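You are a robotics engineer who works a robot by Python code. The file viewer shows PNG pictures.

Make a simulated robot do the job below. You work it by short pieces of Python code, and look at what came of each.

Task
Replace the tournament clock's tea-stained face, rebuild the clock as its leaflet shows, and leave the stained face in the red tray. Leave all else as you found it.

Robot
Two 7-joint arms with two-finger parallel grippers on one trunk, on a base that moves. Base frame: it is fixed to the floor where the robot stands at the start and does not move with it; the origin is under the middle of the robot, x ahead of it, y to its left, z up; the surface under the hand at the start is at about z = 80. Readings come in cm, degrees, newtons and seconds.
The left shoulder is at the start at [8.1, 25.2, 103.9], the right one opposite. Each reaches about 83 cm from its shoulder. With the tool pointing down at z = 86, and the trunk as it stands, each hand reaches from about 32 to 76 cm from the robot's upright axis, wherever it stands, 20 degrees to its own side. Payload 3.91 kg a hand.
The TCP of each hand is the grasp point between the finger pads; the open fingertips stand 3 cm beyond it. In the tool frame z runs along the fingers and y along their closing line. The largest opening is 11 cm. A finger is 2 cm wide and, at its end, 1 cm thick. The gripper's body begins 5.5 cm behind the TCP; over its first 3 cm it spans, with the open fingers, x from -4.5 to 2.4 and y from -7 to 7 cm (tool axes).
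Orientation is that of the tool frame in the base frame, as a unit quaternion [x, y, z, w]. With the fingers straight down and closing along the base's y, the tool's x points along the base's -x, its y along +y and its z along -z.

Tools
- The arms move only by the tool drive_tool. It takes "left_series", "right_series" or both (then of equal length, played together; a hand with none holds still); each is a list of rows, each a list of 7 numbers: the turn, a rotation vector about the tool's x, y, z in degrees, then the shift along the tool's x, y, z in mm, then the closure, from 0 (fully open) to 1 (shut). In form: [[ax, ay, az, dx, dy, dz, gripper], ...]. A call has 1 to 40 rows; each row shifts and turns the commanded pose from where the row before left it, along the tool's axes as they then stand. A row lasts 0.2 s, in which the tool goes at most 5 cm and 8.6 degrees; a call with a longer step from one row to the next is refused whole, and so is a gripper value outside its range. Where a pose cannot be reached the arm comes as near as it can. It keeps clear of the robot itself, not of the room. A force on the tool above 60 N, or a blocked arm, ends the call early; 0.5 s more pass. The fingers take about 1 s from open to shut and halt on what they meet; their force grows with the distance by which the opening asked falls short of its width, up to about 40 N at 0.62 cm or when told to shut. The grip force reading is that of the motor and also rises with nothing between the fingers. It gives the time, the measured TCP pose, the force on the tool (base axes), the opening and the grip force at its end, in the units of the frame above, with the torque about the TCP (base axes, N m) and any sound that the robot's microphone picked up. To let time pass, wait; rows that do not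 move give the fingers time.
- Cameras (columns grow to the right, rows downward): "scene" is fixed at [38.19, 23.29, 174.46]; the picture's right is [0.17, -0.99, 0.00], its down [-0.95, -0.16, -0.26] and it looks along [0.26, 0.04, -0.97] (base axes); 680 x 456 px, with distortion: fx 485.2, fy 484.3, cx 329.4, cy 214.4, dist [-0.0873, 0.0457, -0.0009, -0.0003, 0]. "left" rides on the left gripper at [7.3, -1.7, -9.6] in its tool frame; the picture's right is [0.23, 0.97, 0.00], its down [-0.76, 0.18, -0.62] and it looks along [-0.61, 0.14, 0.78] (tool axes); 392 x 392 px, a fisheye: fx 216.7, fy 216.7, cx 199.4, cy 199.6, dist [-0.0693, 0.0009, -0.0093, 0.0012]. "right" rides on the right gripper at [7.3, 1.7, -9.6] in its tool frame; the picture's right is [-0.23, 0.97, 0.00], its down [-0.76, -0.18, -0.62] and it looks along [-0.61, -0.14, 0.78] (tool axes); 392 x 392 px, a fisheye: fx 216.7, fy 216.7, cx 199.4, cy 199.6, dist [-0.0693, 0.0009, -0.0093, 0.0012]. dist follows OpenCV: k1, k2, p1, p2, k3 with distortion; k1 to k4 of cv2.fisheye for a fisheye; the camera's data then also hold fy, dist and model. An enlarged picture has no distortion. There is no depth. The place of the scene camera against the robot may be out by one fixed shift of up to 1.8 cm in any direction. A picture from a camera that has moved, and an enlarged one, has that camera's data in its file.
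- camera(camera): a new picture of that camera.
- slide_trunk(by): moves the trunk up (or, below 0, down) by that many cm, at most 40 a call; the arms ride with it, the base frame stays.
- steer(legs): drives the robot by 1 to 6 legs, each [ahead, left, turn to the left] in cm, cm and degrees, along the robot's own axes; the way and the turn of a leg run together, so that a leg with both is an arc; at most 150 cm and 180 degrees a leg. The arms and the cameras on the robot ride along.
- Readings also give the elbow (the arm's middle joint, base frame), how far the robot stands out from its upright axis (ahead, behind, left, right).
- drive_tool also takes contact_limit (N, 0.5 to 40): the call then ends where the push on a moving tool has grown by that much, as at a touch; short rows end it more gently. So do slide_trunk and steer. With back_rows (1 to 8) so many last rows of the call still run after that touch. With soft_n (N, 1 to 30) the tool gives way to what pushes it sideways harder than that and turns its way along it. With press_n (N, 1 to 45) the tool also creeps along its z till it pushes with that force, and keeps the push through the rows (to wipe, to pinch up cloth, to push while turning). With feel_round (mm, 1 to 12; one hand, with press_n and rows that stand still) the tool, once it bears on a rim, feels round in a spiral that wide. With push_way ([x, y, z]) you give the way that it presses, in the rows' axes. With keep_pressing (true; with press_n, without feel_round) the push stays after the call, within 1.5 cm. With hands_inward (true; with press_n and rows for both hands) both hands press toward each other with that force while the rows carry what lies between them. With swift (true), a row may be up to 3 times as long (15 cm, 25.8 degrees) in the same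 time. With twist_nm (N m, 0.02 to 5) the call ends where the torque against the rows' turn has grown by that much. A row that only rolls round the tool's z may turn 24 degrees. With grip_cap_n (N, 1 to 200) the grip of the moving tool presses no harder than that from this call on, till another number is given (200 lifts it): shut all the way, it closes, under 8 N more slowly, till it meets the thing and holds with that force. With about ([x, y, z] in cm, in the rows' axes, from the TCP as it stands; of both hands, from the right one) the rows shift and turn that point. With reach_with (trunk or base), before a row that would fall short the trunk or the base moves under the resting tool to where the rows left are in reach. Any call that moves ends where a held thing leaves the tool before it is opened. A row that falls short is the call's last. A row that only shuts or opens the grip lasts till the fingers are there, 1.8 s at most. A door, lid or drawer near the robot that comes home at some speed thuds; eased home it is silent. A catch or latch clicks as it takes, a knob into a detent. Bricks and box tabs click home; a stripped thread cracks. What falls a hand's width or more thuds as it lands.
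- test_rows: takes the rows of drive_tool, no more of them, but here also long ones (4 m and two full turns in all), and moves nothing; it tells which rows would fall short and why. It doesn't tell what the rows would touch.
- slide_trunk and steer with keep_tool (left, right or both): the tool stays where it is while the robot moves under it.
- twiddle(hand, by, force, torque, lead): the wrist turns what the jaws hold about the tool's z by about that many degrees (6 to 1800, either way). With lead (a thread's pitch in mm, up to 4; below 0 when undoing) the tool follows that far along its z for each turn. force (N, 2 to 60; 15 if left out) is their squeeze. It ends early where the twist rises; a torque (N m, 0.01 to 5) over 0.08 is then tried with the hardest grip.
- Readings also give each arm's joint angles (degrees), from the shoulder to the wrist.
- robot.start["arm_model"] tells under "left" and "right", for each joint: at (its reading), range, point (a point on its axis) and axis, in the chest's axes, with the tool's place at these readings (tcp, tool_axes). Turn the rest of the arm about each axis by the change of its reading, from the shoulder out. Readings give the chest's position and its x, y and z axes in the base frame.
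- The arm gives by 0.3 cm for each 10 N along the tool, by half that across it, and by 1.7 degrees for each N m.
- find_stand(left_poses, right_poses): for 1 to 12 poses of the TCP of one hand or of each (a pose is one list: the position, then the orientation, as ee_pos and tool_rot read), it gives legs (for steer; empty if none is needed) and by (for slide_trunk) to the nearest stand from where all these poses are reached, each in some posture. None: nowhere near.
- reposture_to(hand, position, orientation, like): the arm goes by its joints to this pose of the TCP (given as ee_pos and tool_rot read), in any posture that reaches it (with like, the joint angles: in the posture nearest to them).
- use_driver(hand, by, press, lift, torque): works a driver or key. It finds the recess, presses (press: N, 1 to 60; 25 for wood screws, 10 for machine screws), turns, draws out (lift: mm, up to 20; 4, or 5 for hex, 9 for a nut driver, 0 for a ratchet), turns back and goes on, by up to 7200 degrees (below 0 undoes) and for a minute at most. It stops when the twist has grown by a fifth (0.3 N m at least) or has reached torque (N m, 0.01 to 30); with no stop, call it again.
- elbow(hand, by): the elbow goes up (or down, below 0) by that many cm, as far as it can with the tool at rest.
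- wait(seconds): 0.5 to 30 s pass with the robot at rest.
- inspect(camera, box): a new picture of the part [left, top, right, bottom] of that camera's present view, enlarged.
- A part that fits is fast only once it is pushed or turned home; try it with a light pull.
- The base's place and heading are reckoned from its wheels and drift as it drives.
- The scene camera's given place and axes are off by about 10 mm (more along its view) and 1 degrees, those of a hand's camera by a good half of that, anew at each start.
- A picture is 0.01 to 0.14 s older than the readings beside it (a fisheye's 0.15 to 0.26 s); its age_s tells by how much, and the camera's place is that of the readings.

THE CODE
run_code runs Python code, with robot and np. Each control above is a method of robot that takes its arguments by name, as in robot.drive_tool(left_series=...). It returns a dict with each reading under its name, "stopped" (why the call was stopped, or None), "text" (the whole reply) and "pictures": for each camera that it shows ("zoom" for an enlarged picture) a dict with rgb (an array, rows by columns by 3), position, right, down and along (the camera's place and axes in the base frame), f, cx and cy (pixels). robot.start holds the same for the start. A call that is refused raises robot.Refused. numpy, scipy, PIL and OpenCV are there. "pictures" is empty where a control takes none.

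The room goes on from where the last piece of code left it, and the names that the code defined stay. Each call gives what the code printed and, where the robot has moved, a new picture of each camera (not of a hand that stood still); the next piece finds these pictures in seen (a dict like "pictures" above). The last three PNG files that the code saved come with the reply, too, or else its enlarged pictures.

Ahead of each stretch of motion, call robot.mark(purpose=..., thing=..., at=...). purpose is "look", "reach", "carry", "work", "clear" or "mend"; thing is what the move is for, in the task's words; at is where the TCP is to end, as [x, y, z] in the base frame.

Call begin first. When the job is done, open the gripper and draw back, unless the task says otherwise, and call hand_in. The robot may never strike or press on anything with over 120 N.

Request:
begin()

```text
The code runs in /workdir/runs/start0.
time: 0.0
left_ee_pos: [44.71, 22.08, 105.62]
left_tool_rot: [0.001, 1.0, 0.001, 0.0]
left_ft_force: [0.1, -0.3, 0.8]
left_torque: [-0.01, 0.04, 0.0]
left_gripper_width: 11.0
left_grip_force: 0.0
left_joint angles: [136.6, 45.0, -68.7, 108.6, -70.0, 115.2, -110.1]
left_elbow: [32.64, 46.89, 110.56]
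right_ee_pos: [42.48, -7.84, 105.08]
right_tool_rot: [0.0, 1.0, 0.0, -0.001]
right_ft_force: [-0.5, -1.2, 0.9]
right_torque: [0.05, 0.0, 0.03]
right_gripper_width: 11.01
right_grip_force: 0.0
right_joint angles: [132.8, 22.1, -64.3, 105.6, -72.6, 115.2, -90.7]
right_elbow: [39.42, -35.0, 110.3]
trunk travel left (down, up): [-30.0, 21.4]
robot x, y, heading: [-0.32, -0.06, -0.1]
stands out: [49.5, 31.6, 54.2, 42.2]
chest position: [6.48, 0.05, 105.1]
chest axes: [[0.8328, 0.0, -0.5536], [0.0, 1.0, 0.0], [0.5536, 0.0, 0.8328]]
at 0 s; pictures: scene, right, left
```

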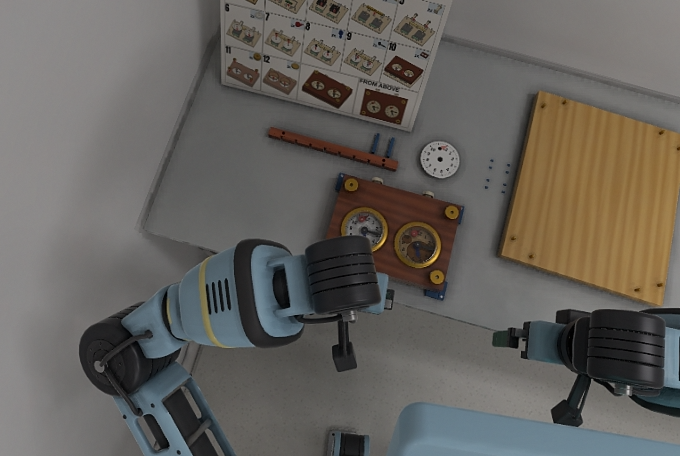

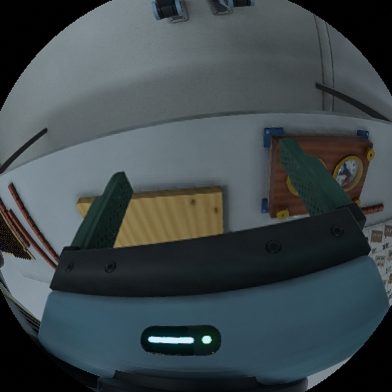

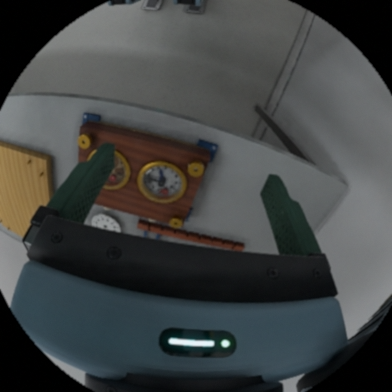

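```python
import cv2
from PIL import Image
print(robot.start.keys())
for k,v in robot.start['pictures'].items():
    print(k,{a:(b if a!='rgb' else b.shape) for a,b in v.items()})
def save(p,name,scale=1):
    im=Image.fromarray(p['rgb'] if isinstance(p,dict) else p)
    if scale!=1: im=im.resize((int(im.width*scale),int(im.height*scale)),Image.LANCZOS)
    im.save(name)
r=robot.inspect(camera='scene',box=[215,0,455,140])
print(r['text'])
z=r['pictures']['zoom']; print(z['rgb'].shape)
save(z,'a.png')
r=robot.inspect(camera='scene',box=[310,120,530,310]); save(r['pictures']['zoom'],'b.png')
print(robot.start['arm_model'])
```

```text
dict_keys(['stopped', 'text', 'time', 'left_ee_pos', 'left_tool_rot', 'left_ft_force', 'left_torque', 'left_gripper_width', 'left_grip_force', 'left_joint angles', 'left_elbow', 'right_ee_pos', 'right_tool_rot', 'right_ft_force', 'right_torque', 'right_gripper_width', 'right_grip_force', 'right_joint angles', 'right_elbow', 'trunk travel left (down, up)', 'robot x, y, heading', 'stands out', 'chest position', 'chest axes', 'pictures', 'arm_model'])
scene {'position': array([ 38.19,  23.29, 174.46]), 'right': array([ 0.17  , -0.9854,  0.    ]), 'down': array([-0.9512, -0.1641, -0.2612]), 'along': array([ 0.2574,  0.0444, -0.9653]), 'f': 485.2, 'cx': 329.4, 'cy': 214.4, 'fy': 484.3, 'dist': array([-0.0873,  0.0457, -0.0009, -0.0003,  0.    ]), 'model': 'radial', 'age_s': 0.077, 'rgb': (456, 680, 3)}
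right {'position': array([ 35.15,  -6.13, 114.58]), 'right': array([0.2279, 0.9737, 0.0015]), 'down': array([ 0.7616, -0.1792,  0.6228]), 'along': array([ 0.6067, -0.1409, -0.7824]), 'f': 216.7, 'cx': 199.4, 'cy': 199.6, 'fy': 216.7, 'dist': array([-0.0693,  0.0009, -0.0093,  0.0012]), 'model': 'fisheye', 'age_s': 0.188, 'rgb': (392, 392, 3)}
left {'position': array([ 37.51,  20.41, 115.15]), 'right': array([-0.2284,  0.9735, -0.    ]), 'down': array([0.7608, 0.1784, 0.624 ]), 'along': array([ 0.6075,  0.1426, -0.7814]), 'f': 216.7, 'cx': 199.4, 'cy': 199.6, 'fy': 216.7, 'dist': array([-0.0693,  0.0009, -0.0093,  0.0012]), 'model': 'fisheye', 'age_s': 0.195, 'rgb': (392, 392, 3)}
2.78 times; it has an f, cx and cy of its own
(455, 680, 3)
{'left': {'at': [136.6, 45.0, -68.67, 108.6, -69.96, 115.16, -110.1], 'range': [[-66.0, 170.0], [-23.0, 147.0], [-147.0, 147.0], [2.0, 144.0], [-164.0, 164.0], [-115.0, 115.0], [-172.0, 172.0]], 'point': [[2.0, 18.2, 0.0], [2.0, 25.2, 0.0], [6.85, 32.26, 5.13], [18.73, 46.76, 19.28], [20.53, 39.79, 26.62], [21.02, 22.03, 37.62], [24.07, 22.03, 33.04]], 'axis': [[0.0, -1.0, 0.0], [-0.7265, 0.0, 0.6871], [-0.4859, -0.7071, -0.5137], [0.8535, -0.2572, -0.4531], [-0.0235, 0.8498, -0.5266], [0.7815, 0.3441, 0.5204], [-0.5543, 0.0002, 0.8323]], 'slides': [False, False, False, False, False, False, False], 'tcp': [31.55, 22.03, 21.8], 'tool_axes': [[-0.8323, -0.0005, -0.5543], [-0.0003, 1.0, -0.0004], [0.5543, -0.0002, -0.8323]]}, 'right': {'at': [132.77, 22.14, -64.28, 105.59, -72.57, 115.16, -90.69], 'range': [[-66.0, 170.0], [-23.0, 147.0], [-147.0, 147.0], [2.0, 144.0], [-164.0, 164.0], [-115.0, 115.0], [-172.0, 172.0]], 'point': [[2.0, -18.2, 0.0], [2.0, -25.2, 0.0], [8.79, -28.96, 6.28], [24.49, -35.24, 22.58], [24.2, -26.76, 28.38], [19.46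, -7.85, 35.89], [22.51, -7.85, 31.32]], 'axis': [[0.0, -1.0, 0.0], [0.679, 0.0, -0.7341], [0.68, -0.3769, 0.6289], [-0.7318, -0.402, 0.5503], [-0.2265, 0.9051, 0.3599], [-0.8325, 0.0119, -0.5539], [0.554, -0.0001, -0.8325]], 'slides': [False, False, False, False, False, False, False], 'tcp': [29.99, -7.85, 20.08], 'tool_axes': [[-0.8325, -0.0001, -0.554], [-0.0001, 1.0, -0.0001], [0.554, -0.0001, -0.8325]]}}
at 0 s; pictures: a.png, b.png
```

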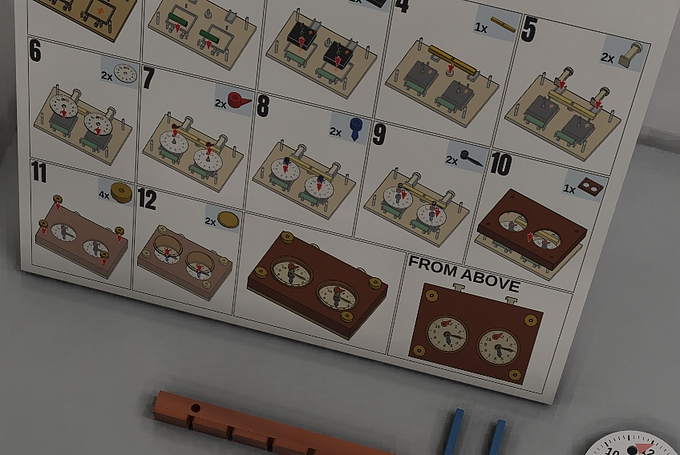

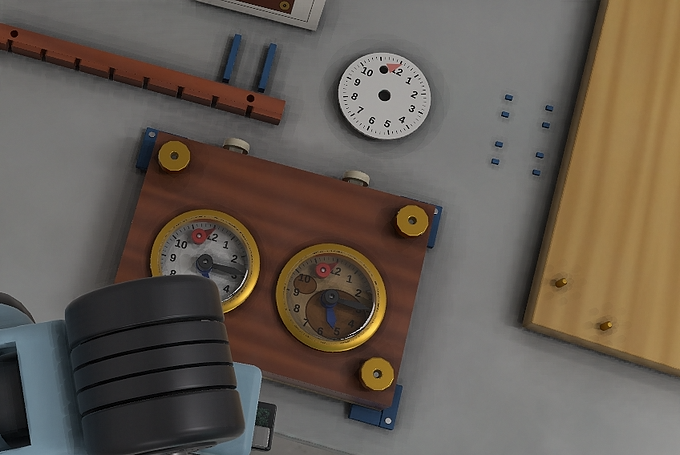

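```python
def zoom(cam,box,name=None):
    r=robot.inspect(camera=cam,box=[int(b) for b in box]); z=r['pictures']['zoom']
    if name: save(z,name)
    return z
zoom('scene',[220,0,335,77],'a.png');zoom('scene',[335,0,450,77],'b.png');zoom('scene',[220,42,335,118],'c.png')
```

```text
at 0 s; pictures: a.png, b.png, c.png
```

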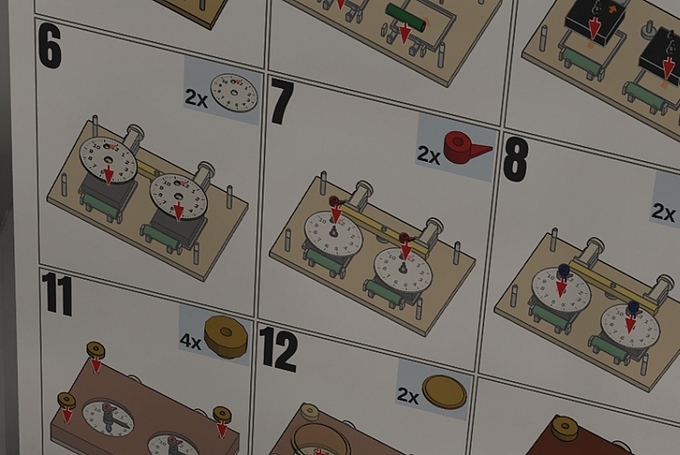

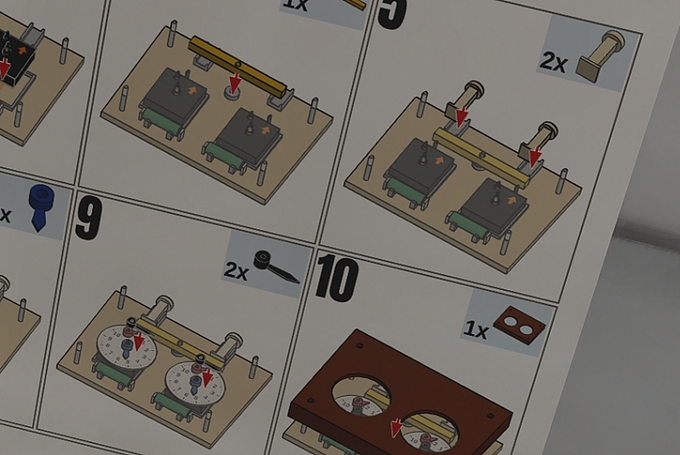

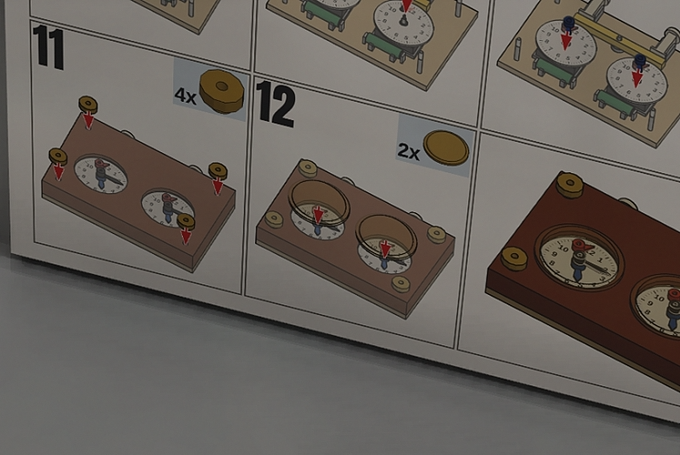

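```python
zoom('scene',[330,55,445,132],'a.png');zoom('scene',[365,200,480,300],'b.png');zoom('scene',[410,125,525,202],'c.png')
```

```text
at 0 s; pictures: a.png, b.png, c.png
```

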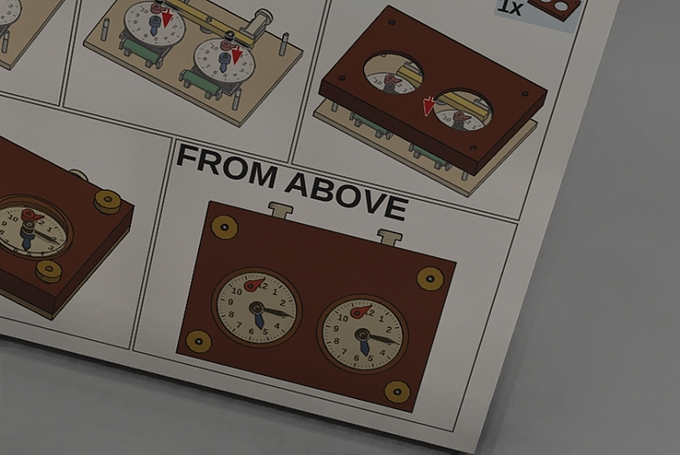

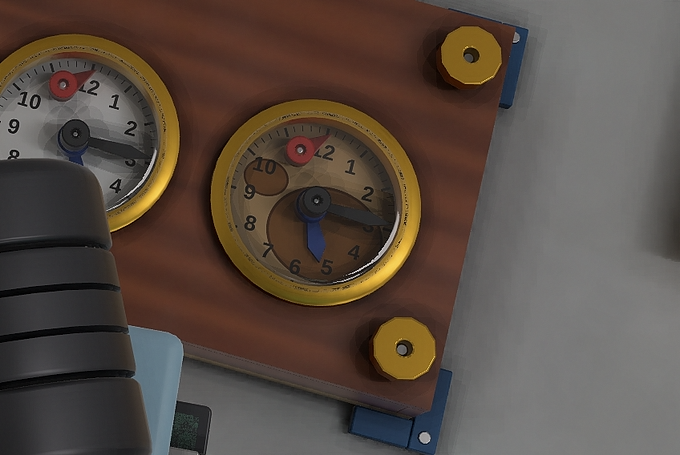

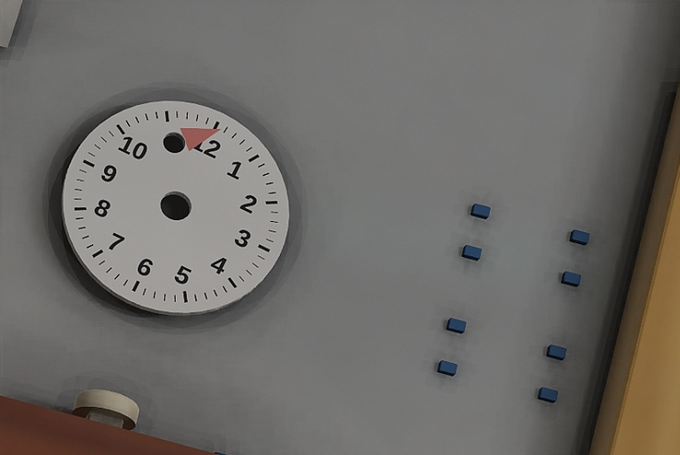

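```python
zoom('scene',[480,70,680,320],'a.png');zoom('right',[0,120,200,320],'b.png');zoom('scene',[255,110,415,215],'c.png')
```

```text
at 0 s; pictures: a.png, b.png, c.png
```

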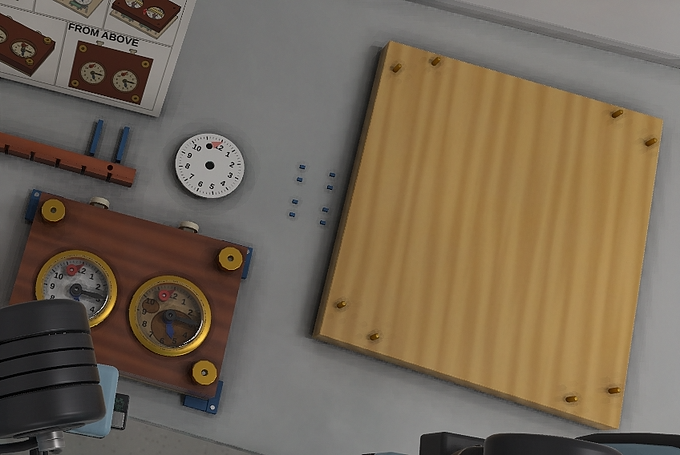

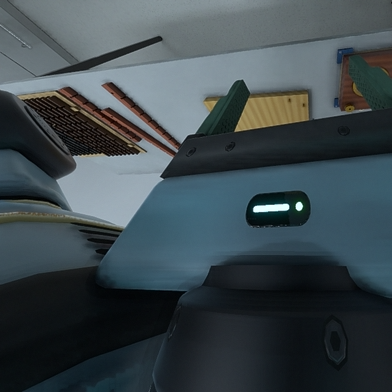

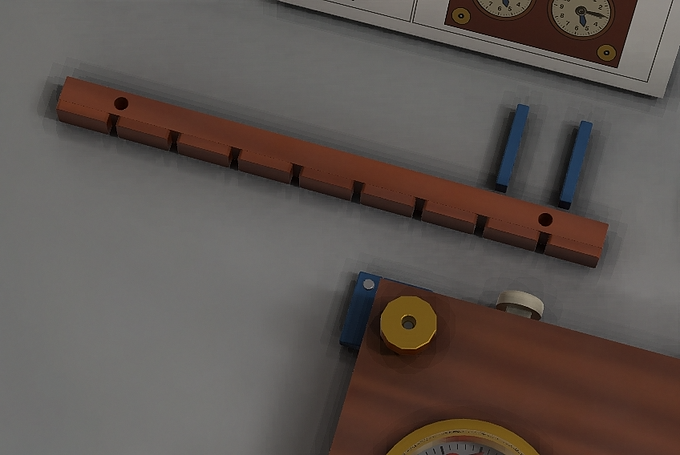

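```python
zoom('left',[70,100,230,260],'a.png');zoom('right',[250,110,392,252],'b.png');zoom('right',[0,170,80,290],'c.png')
```

```text
at 0 s; pictures: a.png, b.png, c.png
```

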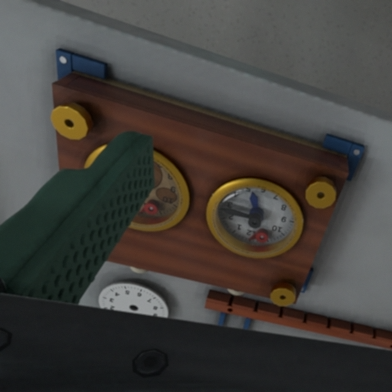

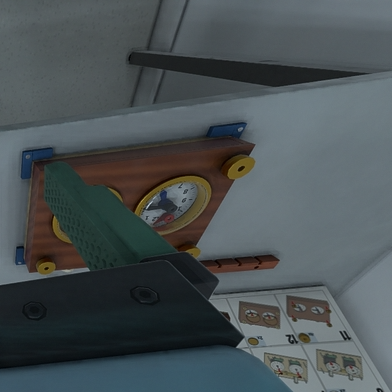

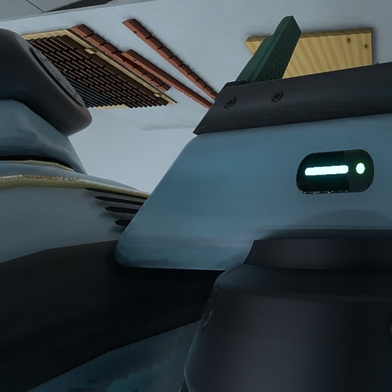

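```python
r=robot.camera(camera='right'); pr=r['pictures']['right']; save(pr,'a.png',2.5)
r=robot.camera(camera='left'); pl=r['pictures']['left']; save(pl,'b.png',2.5)
zoom('right',[0,190,70,290],'c.png')
```

```text
at 0 s; pictures: a.png, b.png, c.png
```

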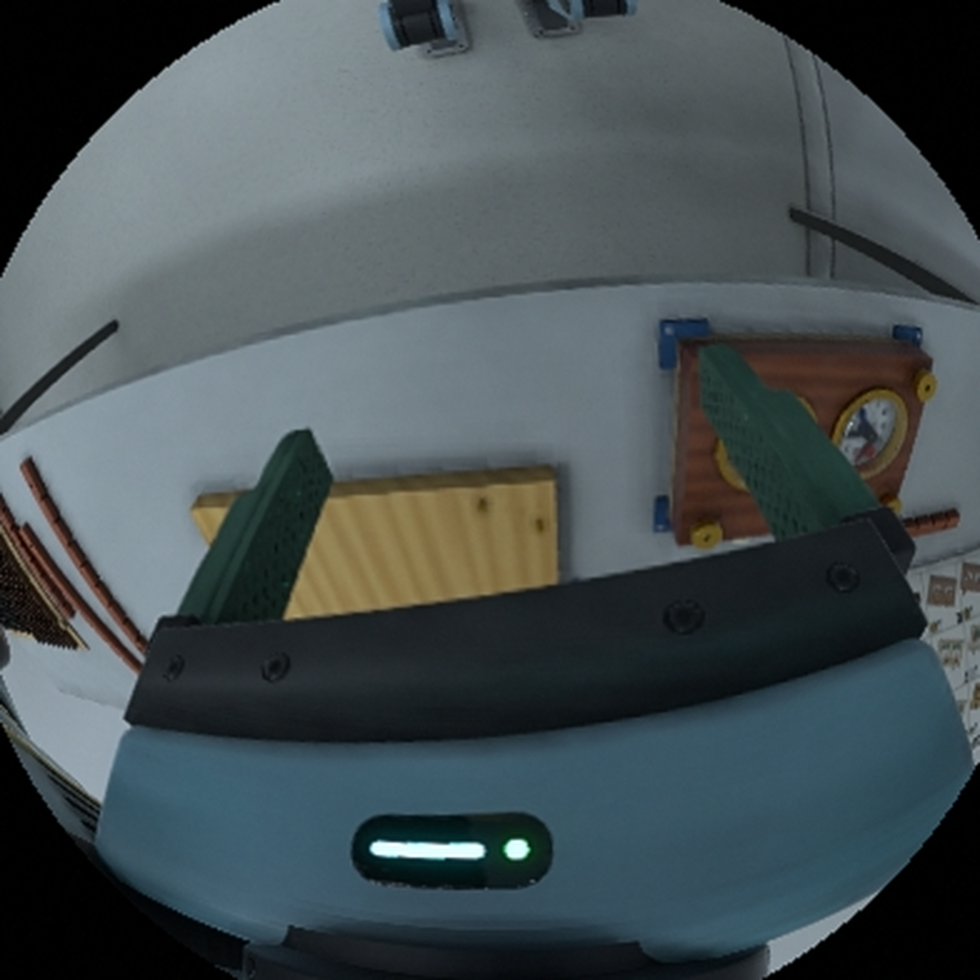

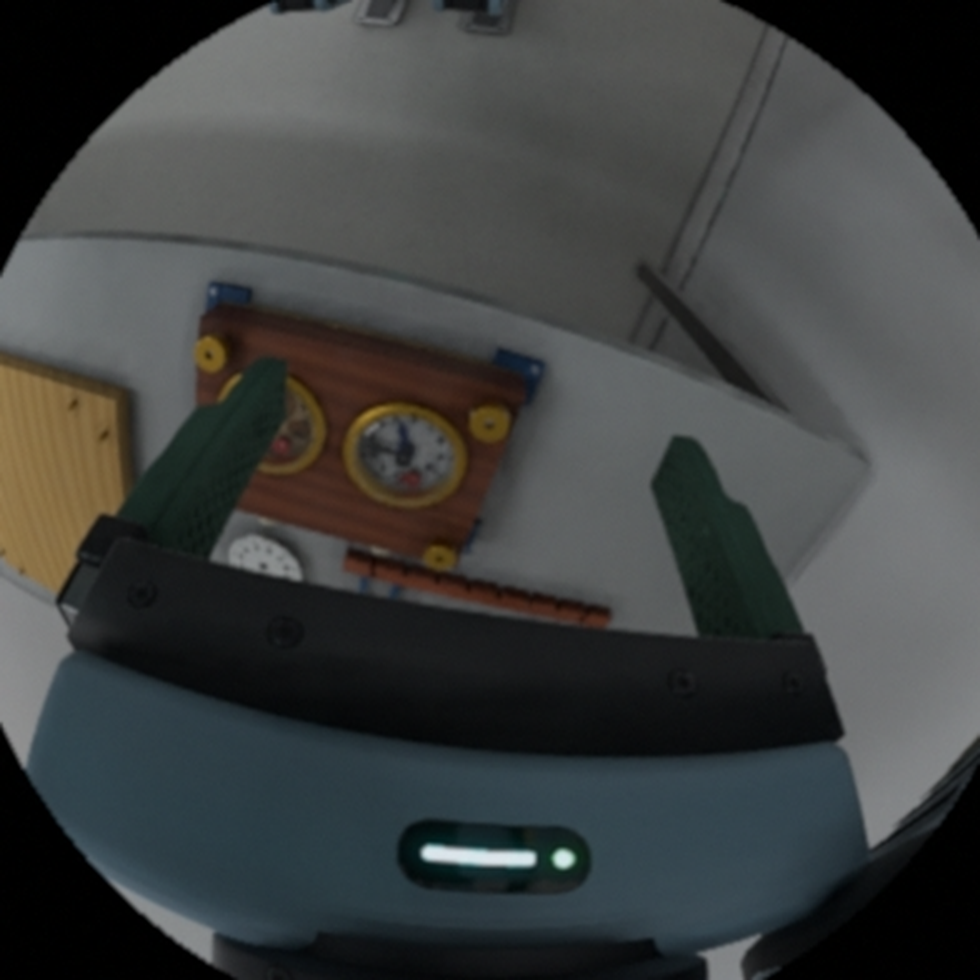

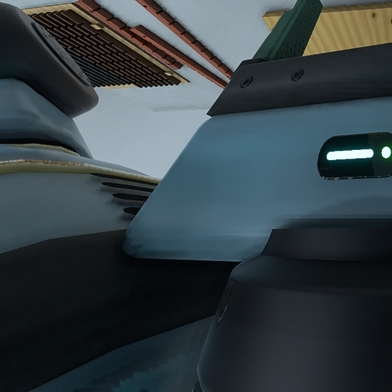

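```python
from scipy.spatial.transform import Rotation as R
np.set_printoptions(precision=2,suppress=True,linewidth=160)
def ray(p,u,v):
    m=p.get('model'); K=np.array([[p['f'],0,p['cx']],[0,p.get('fy',p['f']),p['cy']],[0,0,1.]])
    pt=np.array([[[u,v]]],float)
    if m=='fisheye': x,y=cv2.fisheye.undistortPoints(pt,K,np.array(p['dist'],float).reshape(4,1))[0,0]
    elif m=='radial': x,y=cv2.undistortPoints(pt,K,np.array(p['dist'],float))[0,0]
    else: x,y=(u-p['cx'])/p['f'],(v-p['cy'])/p.get('fy',p['f'])
    d=x*np.array(p['right'])+y*np.array(p['down'])+np.array(p['along'])
    return np.array(p['position'],float),d/np.linalg.norm(d)
def onz(p,u,v,z):
    o,d=ray(p,u,v); return o+d*(z-o[2])/d[2]
def proj(p,X):
    X=np.atleast_2d(np.array(X,float))-np.array(p['position'])
    c=np.stack([X@np.array(p['right']),X@np.array(p['down']),X@np.array(p['along'])],1)
    m=p.get('model'); K=np.array([[p['f'],0,p['cx']],[0,p.get('fy',p['f']),p['cy']],[0,0,1.]])
    if m=='fisheye': o=cv2.fisheye.projectPoints(c[:,None,:],np.zeros(3),np.zeros(3),K,np.array(p['dist'],float).reshape(4,1))[0][:,0]
    elif m=='radial': o=cv2.projectPoints(c,np.zeros(3),np.zeros(3),K,np.array(p['dist'],float))[0][:,0]
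    else: o=np.stack([c[:,0]/c[:,2]*K[0,0]+K[0,2],c[:,1]/c[:,2]*K[1,1]+K[1,2]],1)
    return o.squeeze()
def tri(obs):
    A=np.zeros((3,3));b=np.zeros(3);rs=[]
    for p,u,v in obs:
        o,d=ray(p,u,v);M=np.eye(3)-np.outer(d,d);A+=M;b+=M@o;rs.append((o,M))
    X=np.linalg.solve(A,b)
    return X,[round(float(np.linalg.norm(M@(X-o))),2) for o,M in rs]
S0=robot.start['pictures']['scene'];L0=pl;R0=pr
zs=zoom('scene',[310,120,530,310]); print({a:(b if a!='rgb' else b.shape) for a,b in zs.items()})
zl=zoom('left',[70,100,230,260]);print({a:(b if a!='rgb' else b.shape) for a,b in zl.items()})
zr=zoom('right',[250,110,392,252])
print('nut FR',tri([(zs,377,374),(zl,70,121)]))
print('nut BL',tri([(zs,174,156),(zl,283,294)]))
print('nut BR',tri([(zs,412,220),(zr,45,267)]))
print('nut FL',tri([(zl,320,194),(zr,239,168)]))
print('hub L',tri([(zs,205,262),(zl,257,214),(zr,167,207)]))
print('screw FR',tri([(zs,388,421),(zl,63,59),(zr,28,157)]))
print('screw FL',tri([(zl,356,152),(zr,241,129)]))
print('face',tri([(zs,384,95),(zl,133,306)]))
for n,(u,v) in dict(TFL=(140,232),TBL=(220,32),TF=(500,331),TB=(680,98),leafL=(222,85),leafR=(411,131),barL=(268,133),barR=(398,166),b1=(540,91),b2=(500,258),b3=(661,305)).items(): print(n,onz(S0,u,v,80))
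```

```text
{'position': array([ 38.19,  23.29, 174.46]), 'right': array([ 0.17, -0.99,  0.  ]), 'down': array([-0.95, -0.16, -0.26]), 'along': array([ 0.26,  0.04, -0.97]), 'f': 1141.4, 'cx': 122.6, 'cy': 225.9, 'age_s': 0.077, 'rgb': (455, 680, 3)}
{'position': array([ 37.51,  20.41, 115.15]), 'right': array([-0.23,  0.97, -0.  ]), 'down': array([0.76, 0.18, 0.62]), 'along': array([ 0.61,  0.14, -0.78]), 'f': 409.5, 'cx': 327.2, 'cy': 251.3, 'age_s': 0.195, 'rgb': (392, 392, 3)}
nut FR (array([52.86,  5.51, 86.46]), [0.66, 0.66])
nut BL (array([69.44, 23.6 , 82.91]), [0.67, 0.67])
nut BR (array([66.95,  4.04, 83.6 ]), [0.05, 0.05])
nut FL (array([54.23, 23.78, 86.08]), [0.16, 0.16])
hub L (array([60.17, 19.7 , 82.94]), [0.79, 0.94, 0.33])
screw FR (array([50.29,  2.78, 80.55]), [0.81, 0.63, 0.39])
screw FL (array([51.89, 26.43, 81.72]), [0.19, 0.19])
face (array([78.94,  6.2 , 79.95]), [0.71, 0.71])
TFL [53.21 64.74 80.  ]
TBL [101.7   59.58  80.  ]
TF [46.02 -8.62 80.  ]
TB [103.42 -45.34  80.  ]
leafL [88.42 55.89 80.  ]
leafR [84.46 13.67 80.  ]
barL [78.81 43.51 80.  ]
barR [76.09 15.36 80.  ]
b1 [ 99.2  -13.48  80.  ]
b2 [60.26 -7.37 80.  ]
b3 [ 56.13 -40.41  80.  ]
at 0 s; pictures: 019_zoom.png, 020_zoom.png, 021_zoom.png
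```

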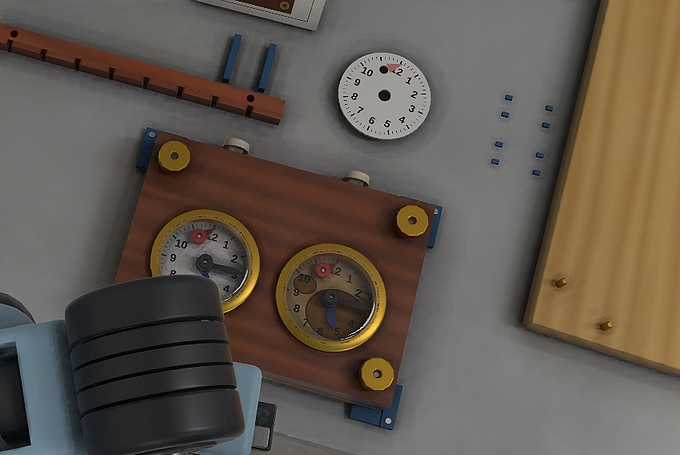

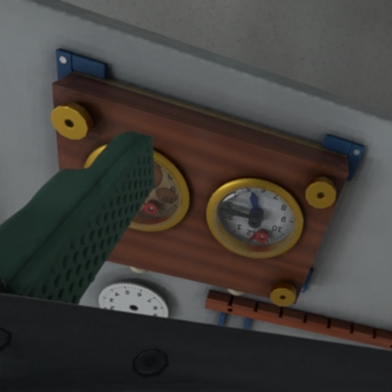

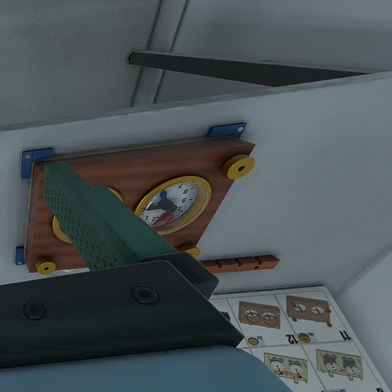

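```python
z1=zoom('right',[10,205,40,235],'a.png');z2=zoom('right',[25,235,60,280],'b.png');z3=zoom('left',[0,190,40,240],'c.png')
for n,(u,v) in dict(bar1a=(10,185),bar1b=(57,262),grid=(5,235),grid2=(33,258),tfront=(0,172),leg=(47,130)).items(): print(n,onz(R0,u,v,80))
```

```text
bar1a [ 43.97 -65.02  80.  ]
bar1b [ 78.78 -70.89  80.  ]
grid [ 61.76 -97.6   80.  ]
grid2 [ 76.44 -87.34  80.  ]
tfront [ 38.31 -67.35  80.  ]
leg [ 36.93 -38.74  80.  ]
at 0 s; pictures: a.png, b.png, c.png
```

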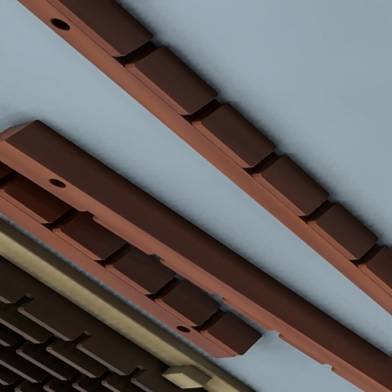

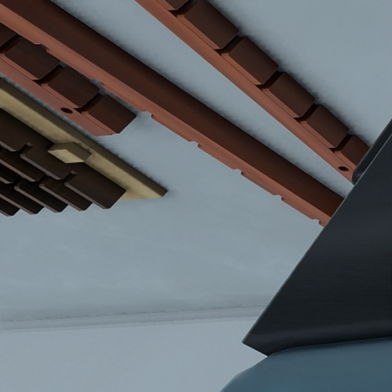

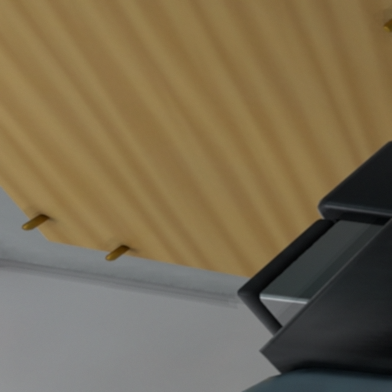

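```python
def ortho(p,xr,yr,z,ppc):
    xs=np.arange(xr[1],xr[0],-1/ppc);ys=np.arange(yr[1],yr[0],-1/ppc)
    XX,YY=np.meshgrid(xs,ys,indexing='ij')
    P=np.stack([XX.ravel(),YY.ravel(),np.full(XX.size,z)],1)
    uv=proj(p,P).reshape(XX.shape+(2,)).astype(np.float32)
    fr=((P-np.array(p['position']))@np.array(p['along'])).reshape(XX.shape)
    im=cv2.remap(np.ascontiguousarray(p['rgb']),uv[...,0],uv[...,1],cv2.INTER_CUBIC)
    im[fr<=0]=0
    return im
def grid(im,xr,yr,ppc,step):
    im=im.copy()
    for x in np.arange(np.ceil(xr[0]/step)*step,xr[1],step):
        v=int(round((xr[1]-x)*ppc));cv2.line(im,(0,v),(8,v),(255,255,0),1);cv2.putText(im,'%g'%x,(9,v+4),0,0.35,(255,255,0),1)
    for y in np.arange(np.ceil(yr[0]/step)*step,yr[1],step):
        u=int(round((yr[1]-y)*ppc));cv2.line(im,(u,0),(u,8),(255,255,0),1);cv2.putText(im,'%g'%y,(u-8,19),0,0.35,(255,255,0),1)
    return im
xr=(25,125);yr=(-140,80)
ims=[grid(ortho(p,xr,yr,80,4.5),xr,yr,4.5,10) for p in (S0,R0,L0)]
save(ims[0],'a.png');save(ims[1],'b.png');save(ims[2],'c.png')
```

```text
at 0 s; pictures: a.png, b.png, c.png
```

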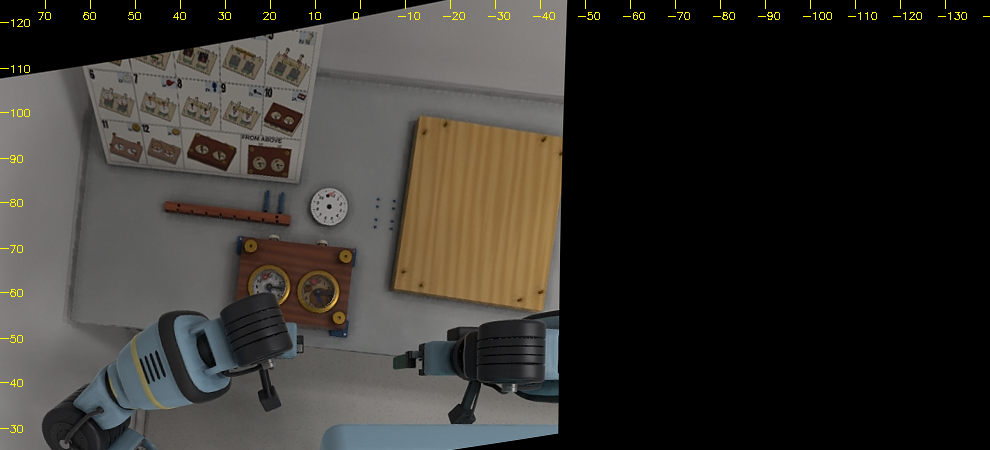

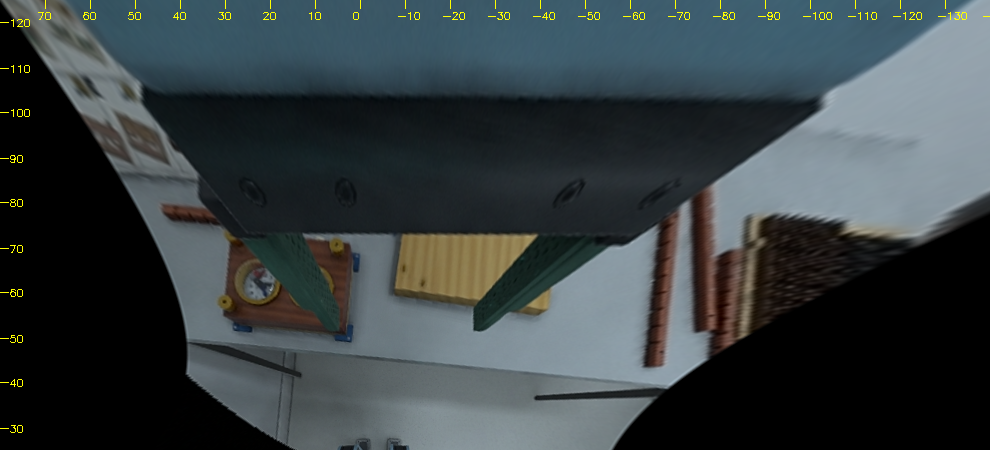

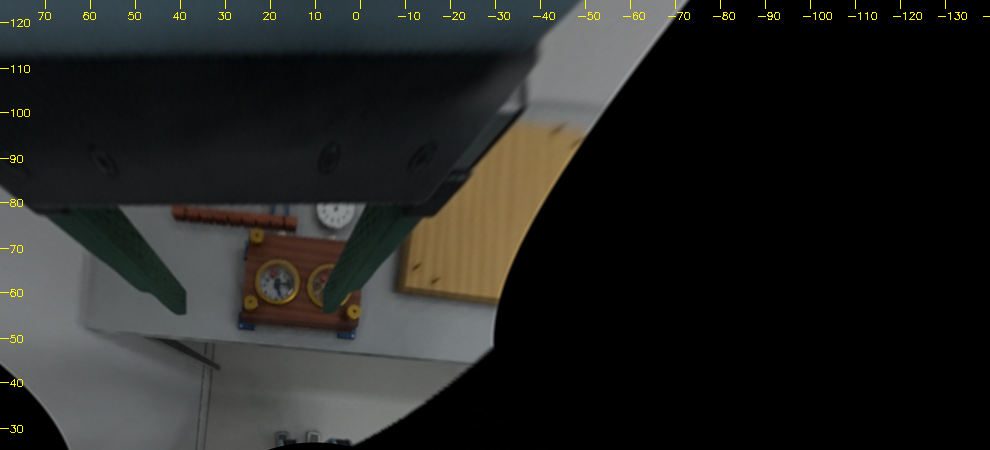

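```python
from scipy.spatial.transform import Slerp
Q0=R.from_quat([0,1,0,0])
def yaw(a): return R.from_euler('z',a,degrees=True)*Q0
ST={}
def upd(r):
    for k,v in r.items():
        if k not in('pictures','text'): ST[k]=v
    return r
upd(robot.start)
def cur(h): return np.array(ST[h+'_ee_pos'],float),R.from_quat(ST[h+'_tool_rot'])
def row(p0,r0,p1,r1,g):
    return [*(r0.inv()*r1).as_rotvec(degrees=True).tolist(),*(r0.inv().apply(np.array(p1)-p0)*10).tolist(),float(g)]
def P7(p,r): return [*map(float,p),*r.as_quat().tolist()]
rp=[P7([60,9,87],yaw(-6)),P7([68,4,88],yaw(-6)),P7([54,5,88],yaw(-6)),P7([79,6.2,84],yaw(-6)),P7([79,6.2,92],yaw(-6)),P7([52,-12,83.5],yaw(-6)),P7([60,9,86],yaw(84))]
lp=[P7([61,19.5,87],yaw(-6)),P7([70,23,88],yaw(-6)),P7([55,25,88],yaw(-6)),P7([60.5,14,86],yaw(-6)),P7([64,46,86],yaw(-6))]
print(robot.find_stand(left_poses=lp,right_poses=rp)['text'])
print(onz(S0,350,432,10),onz(R0,170,20,5),onz(R0,220,12,5), onz(R0,317,85,0),onz(L0,256,107,0))
for sh in ([14,14],[15,8]):
  for nm,(p,a) in dict(newface=([79,6.2,84],-6),nutFR=([54,5,88],-6),hub90=([60,9,86],84),hubm90=([60,9,86],-96),park=([52,-12,83.5],-6),park90=([52,-12,83.5],84),nutBL=([70,23,88],-6),nutFL=([55,25,88],-6)).items():
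    p0,r0=cur('right'); t=robot.test_rows(right_series=[row(p0,r0,np.array(p)-[*sh,0],yaw(a),0)])
    print(sh,nm,t['text'][:260])
```

```text
legs: [[22.5, 22.5, 0.0]]
by: 10.0
[12.37 12.18 10.  ] [  8.82 -14.4    5.  ] [ 9.52 10.26  5.  ] [56.89 59.01  0.  ] [56.47 56.84  0.  ]
[14, 14] newface every row is in reach
[14, 14] nutFR every row is in reach
[14, 14] hub90 right hand would fall short: row 1 (row 1: joint 7 at its end (1 is at the shoulder); short by 1.5 cm and 7.0 degrees; another posture of the arm reaches the last pose; with reach_with the robot looks for a place from which the rows are in reach)
[14, 14] hubm90 every row is in reach
[14, 14] park every row is in reach
[14, 14] park90 right hand would fall short: row 1 (row 1: joint 7 at its end (1 is at the shoulder); short by 4.9 cm and 15.0 degrees; another posture of the arm reaches the last pose; with reach_with the robot looks for a place from which the rows are in reach)
[14, 14] nutBL every row is in reach
[14, 14] nutFL every row is in reach
[15, 8] newface every row is in reach
[15, 8] nutFR every row is in reach
[15, 8] hub90 right hand would fall short: row 1 (row 1: joint 7 at its end (1 is at the shoulder); short by 0.7 cm and 3.0 degrees; another posture of the arm reaches the last pose; with reach_with the robot looks for a place from which the rows are in reach)
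[15, 8] hubm90 every row is in reach
[15, 8] park every row is in reach
[15, 8] park90 right hand would fall short: row 1 (row 1: joint 7 at its end (1 is at the shoulder); short by 1.7 cm and 7.0 degrees; another posture of the arm reaches the last pose; with reach_with the robot looks for a place from which the rows are in reach)
[15, 8] nutBL right hand would fall short: row 1 (row 1: the arm would meet the robot's body; short by 3.3 cm and 1.0 degrees; no clear posture reaches the last pose from here; it does with the base 7.1 cm ahead and 7.1 to the left; it does with the tool turned by [15.0, -2
[15, 8] nutFL right hand would fall short: row 1 (row 1: the arm would meet the other arm; short by 6.0 cm and 1.0 degrees; the last pose is in reach with the trunk moved by 10.0 cm; with reach_with the robot looks for a place from which the rows are in reach)
at 0 s; pictures: scene
```

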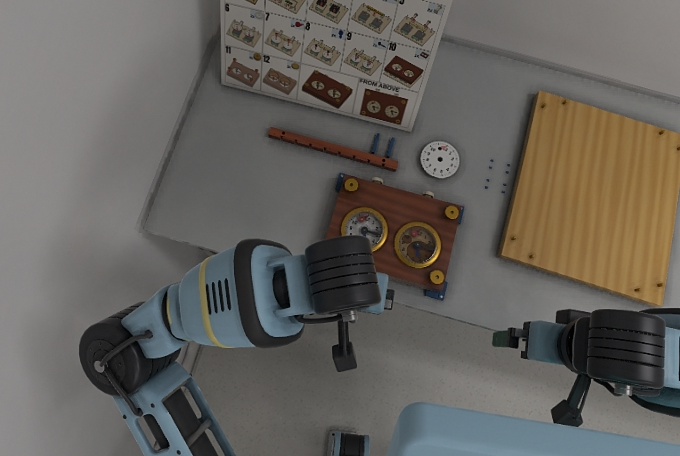

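```python
za=zoom('right',[290,10,360,120],'a.png'); zb=zoom('left',[235,10,330,160],'b.png'); zc=zoom('scene',[120,200,260,456],'c.png')
for uv in [(316,18),(321,60),(323,108)]: print('R',onz(R0,*uv,0))
for uv in [(306,12),(282,70),(253,136)]: print('L',onz(L0,*uv,0))
```

```text
R [ 8.8  69.42  0.  ]
R [40.12 64.68  0.  ]
R [72.06 62.34  0.  ]
L [-19.87  69.28   0.  ]
L [29.52 64.42  0.  ]
L [74.03 60.88  0.  ]
at 0 s; pictures: a.png, b.png, c.png
```

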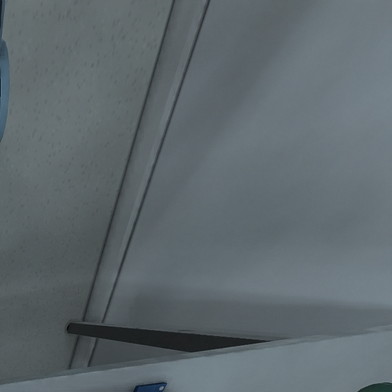

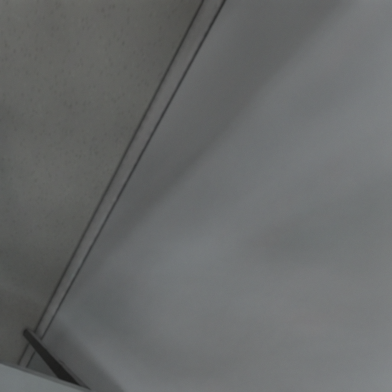

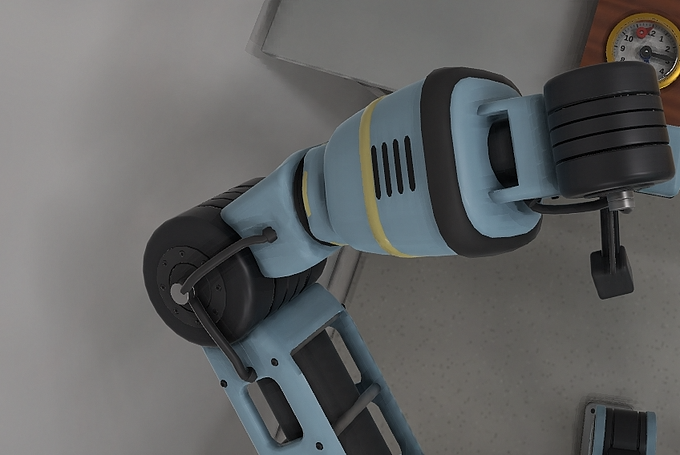

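```python
def tst(h,p,a,base):
    bx,by,bh=base; Rb=R.from_euler('z',bh,degrees=True)
    b0=np.array([-0.32,-0.06,0])
    q=Rb.inv().apply(np.array(p,float)-[bx,by,0])+b0
    p0,r0=cur(h); t=robot.test_rows(**{h+'_series':[row(p0,r0,q,Rb.inv()*yaw(a),0)]})['text']
    return 'ok' if t.startswith('every') else t[t.find('(row 1:')+7:][:130]
RP=dict(newface=([79,6.2,83.5],-6),newfaceup=([79,6.2,90],-6),nutFR=([54,5,88],-6),nutBR=([68,4,88],-6),hub=([60,9,86],-6),hubm90=([60,9,86],-96),hub60=([60,9,86],54),park=([52,-10,83.2],-6),park2=([51,-25,83.2],-6),park3=([67,-4,83.2],-6))
LP=dict(nutBL=([70,23,88],-6),nutFL=([55,25,88],-6),web=([60.5,14,86],-6),pk=([66,36,83.2],-6),pk2=([57,32,83.2],-6),hold=([64,36,97],-6))
for base in ([16,0,0],[19,1,0],[17,0,8],[20,0,8]):
    print(base)
    for nm,(p,a) in RP.items():
        s=tst('right',p,a,base)
        if s!='ok': print('  R',nm,s)
    for nm,(p,a) in LP.items():
        s=tst('left',p,a,base)
        if s!='ok': print('  L',nm,s)
```

```text
[16, 0, 0]
  R newfaceup  the arm would meet the robot's body; short by 0.8 cm and 0.0 degrees; no clear posture reaches the last pose from here; it does w
[19, 1, 0]
  R park2  joint 4 at its end (1 is at the shoulder); short by 4.5 cm and 1.0 degrees; the last pose is in reach with the trunk moved by 10.
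[17, 0, 8]
  R park2  joint 4 at its end (1 is at the shoulder); short by 8.4 cm and 4.0 degrees; the last pose is in reach with the trunk moved by 10.
[20, 0, 8]
  R park  joint 4 at its end (1 is at the shoulder); short by 1.7 cm and 1.0 degrees; the last pose is in reach with the trunk moved by 5.0
  R park2  joint 4 at its end (1 is at the shoulder); short by 12.3 cm and 5.0 degrees; the last pose is in reach with the trunk moved by 15
at 0 s; pictures: scene
```

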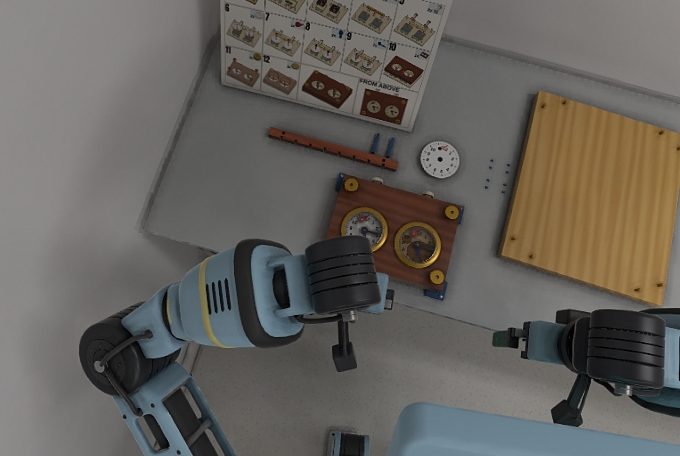

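```python
import time,pickle
REF={}
def zs6(cx,cy,name=None): return zoom('scene',[cx-56,cy-38,cx+57,cy+38],name)
REF['stained']=zs6(418,245,'a.png');REF['above']=zs6(384,105,'b.png');REF['new']=zs6(440,159);REF['leftdial']=zs6(365,215);REF['iso']=zs6(327,90,'c.png')
REF['BR']=zs6(452,212);REF['FR']=zs6(437,277);REF['BL']=zs6(350,185)
base=[17,2,0]
RP=dict(newface=([79,6.2,83.5],-6),newfaceup=([78,6.2,89],-6),bez=([53.5,-9.5,83.2],-6),s1=([55.5,-18,83.2],-6),s2=([55,-23,83.2],-6),s3=([54.5,-28,83.2],-6),s4=([51,-36,83.2],-6),s1b=([55.5,-18,83.2],-96),s2b=([55,-23,83.2],-96),s5=([67,-3.5,83.2],-6),hubm90=([60,9,86],-96))
for nm,(p,a) in RP.items(): print('R',nm,tst('right',p,a,base))
for nm,(p,a) in LP.items(): print('L',nm,tst('left',p,a,base))
zs6(418,245,'a.png');zs6(384,105,'b.png');zs6(327,90,'c.png')
```

```text
R newface ok
R newfaceup ok
R bez ok
R s1 ok
R s2 ok
R s3 ok
R s4 ok
R s1b ok
R s2b ok
R s5 ok
R hubm90 ok
L nutBL ok
L nutFL ok
L web ok
L pk ok
L pk2 ok
L hold ok
at 0 s; pictures: scene, a.png, b.png, c.png
```

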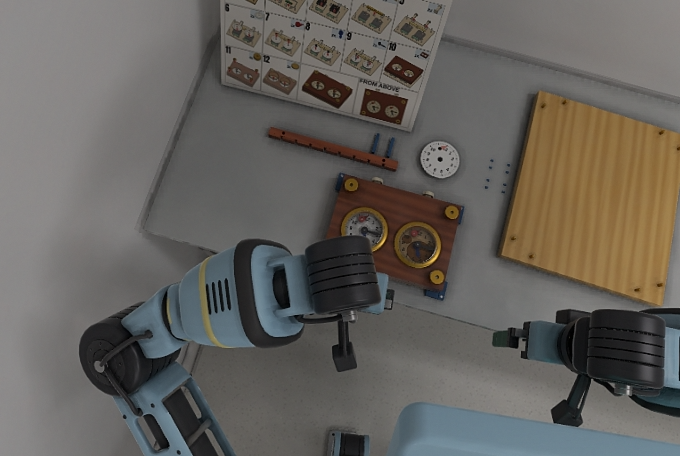

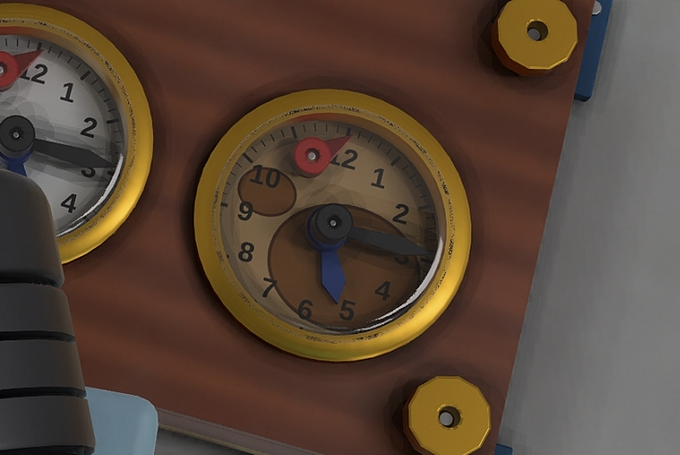

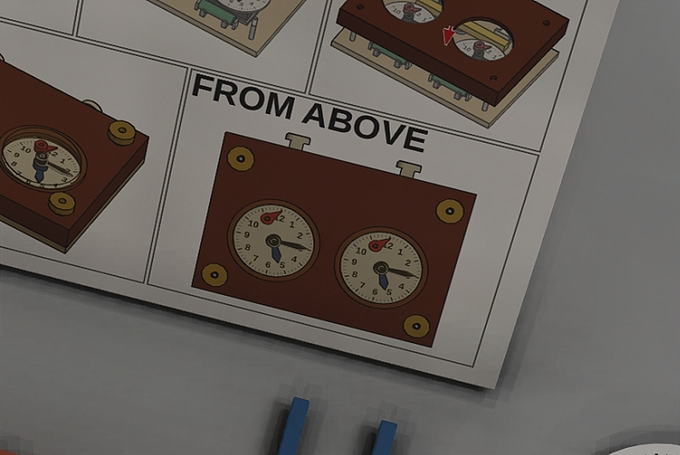

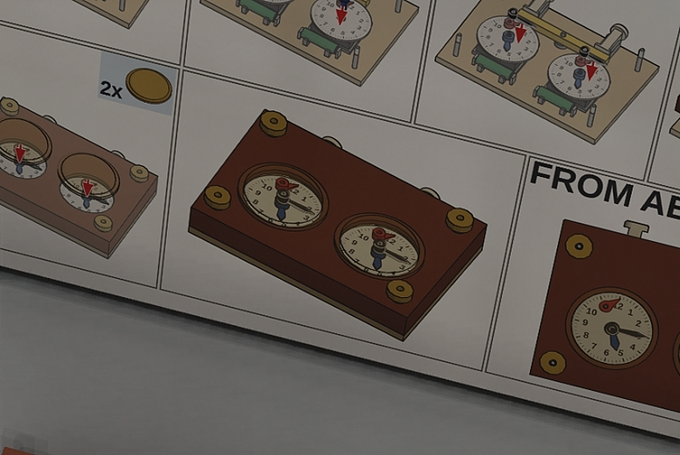

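```python
robot.mark(purpose='reach',thing='tournament clock',at=[59.8,-5.8,105.1])
r=upd(robot.steer(legs=[[17.3,2.0,0]]))
print(r['text'])
```

```text
time: 1.9
left_ee_pos: [62.39, 23.84, 105.75]
left_tool_rot: [0.002, 1.0, 0.001, 0.0]
left_ft_force: [0.5, -0.7, -0.3]
left_torque: [0.05, 0.0, 0.0]
left_gripper_width: 11.0
left_grip_force: 0.1
left_joint angles: [136.6, 45.0, -68.7, 108.6, -70.0, 115.2, -110.1]
left_elbow: [50.33, 48.59, 110.42]
right_ee_pos: [60.02, -6.03, 104.99]
right_tool_rot: [0.002, 1.0, -0.001, 0.0]
right_ft_force: [0.4, -1.1, -0.5]
right_torque: [-0.02, 0.01, -0.01]
right_gripper_width: 11.01
right_grip_force: 0.1
right_joint angles: [132.8, 22.1, -64.3, 105.6, -72.6, 115.2, -90.7]
right_elbow: [56.68, -33.42, 110.04]
trunk travel left (down, up): [-30.0, 21.4]
robot x, y, heading: [17.25, 2.17, -0.2]
stands out: [49.5, 31.5, 54.2, 42.2]
chest position: [23.99, 1.97, 104.94]
chest axes: [[0.8325, -0.0025, -0.554], [0.003, 1.0, -0.0001], [0.554, -0.0016, 0.8325]]
at 2 s; pictures: scene, right, left
```

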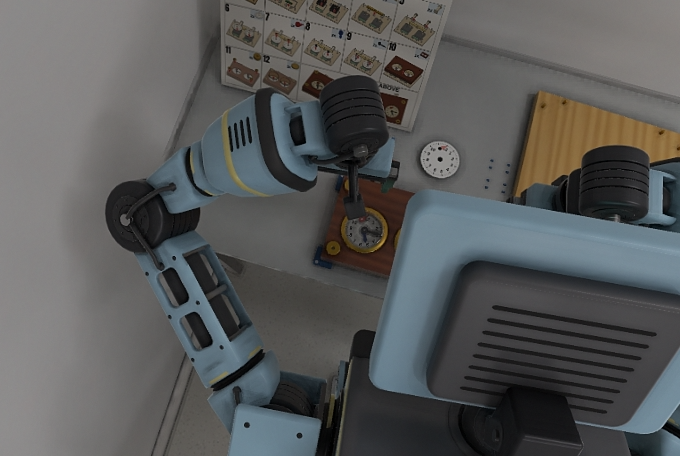

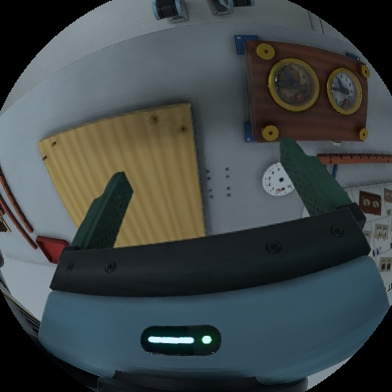

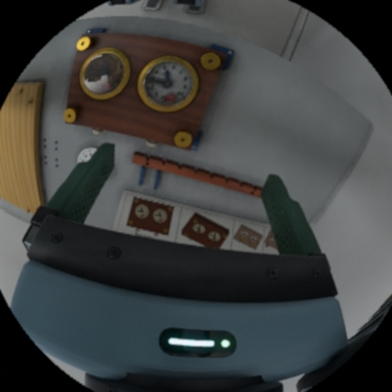

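```python
VIEWS={}
def view(h):
    p=robot.camera(camera=h)['pictures'][h]; return p
def look(h,X,half=33,name=None,full=None):
    full=full or view(h)
    u,v=proj(full,X)
    u=int(np.clip(u,half,392-half));v=int(np.clip(v,half,392-half))
    z=zoom(h,[u-half,v-half,u+half,v+half],name); return z
R1=view('right');L1=view('left')
print([onz(R1,*uv,81) for uv in [(37,237),(66,241),(52,263)]])
zt=zoom('right',[35,228,72,268],'a.png')
zr=zoom('right',[230,30,380,180],'b.png');zl=zoom('left',[60,15,240,195],'c.png')
print(zt['f'],zr['f'],zl['f'])
```

```text
[array([ 82.17, -66.99,  81.  ]), array([ 85.3 , -52.93,  81.  ]), array([ 96.28, -72.37,  81.  ])]
982.0 191.0 161.0
at 2 s; pictures: a.png, b.png, c.png
```

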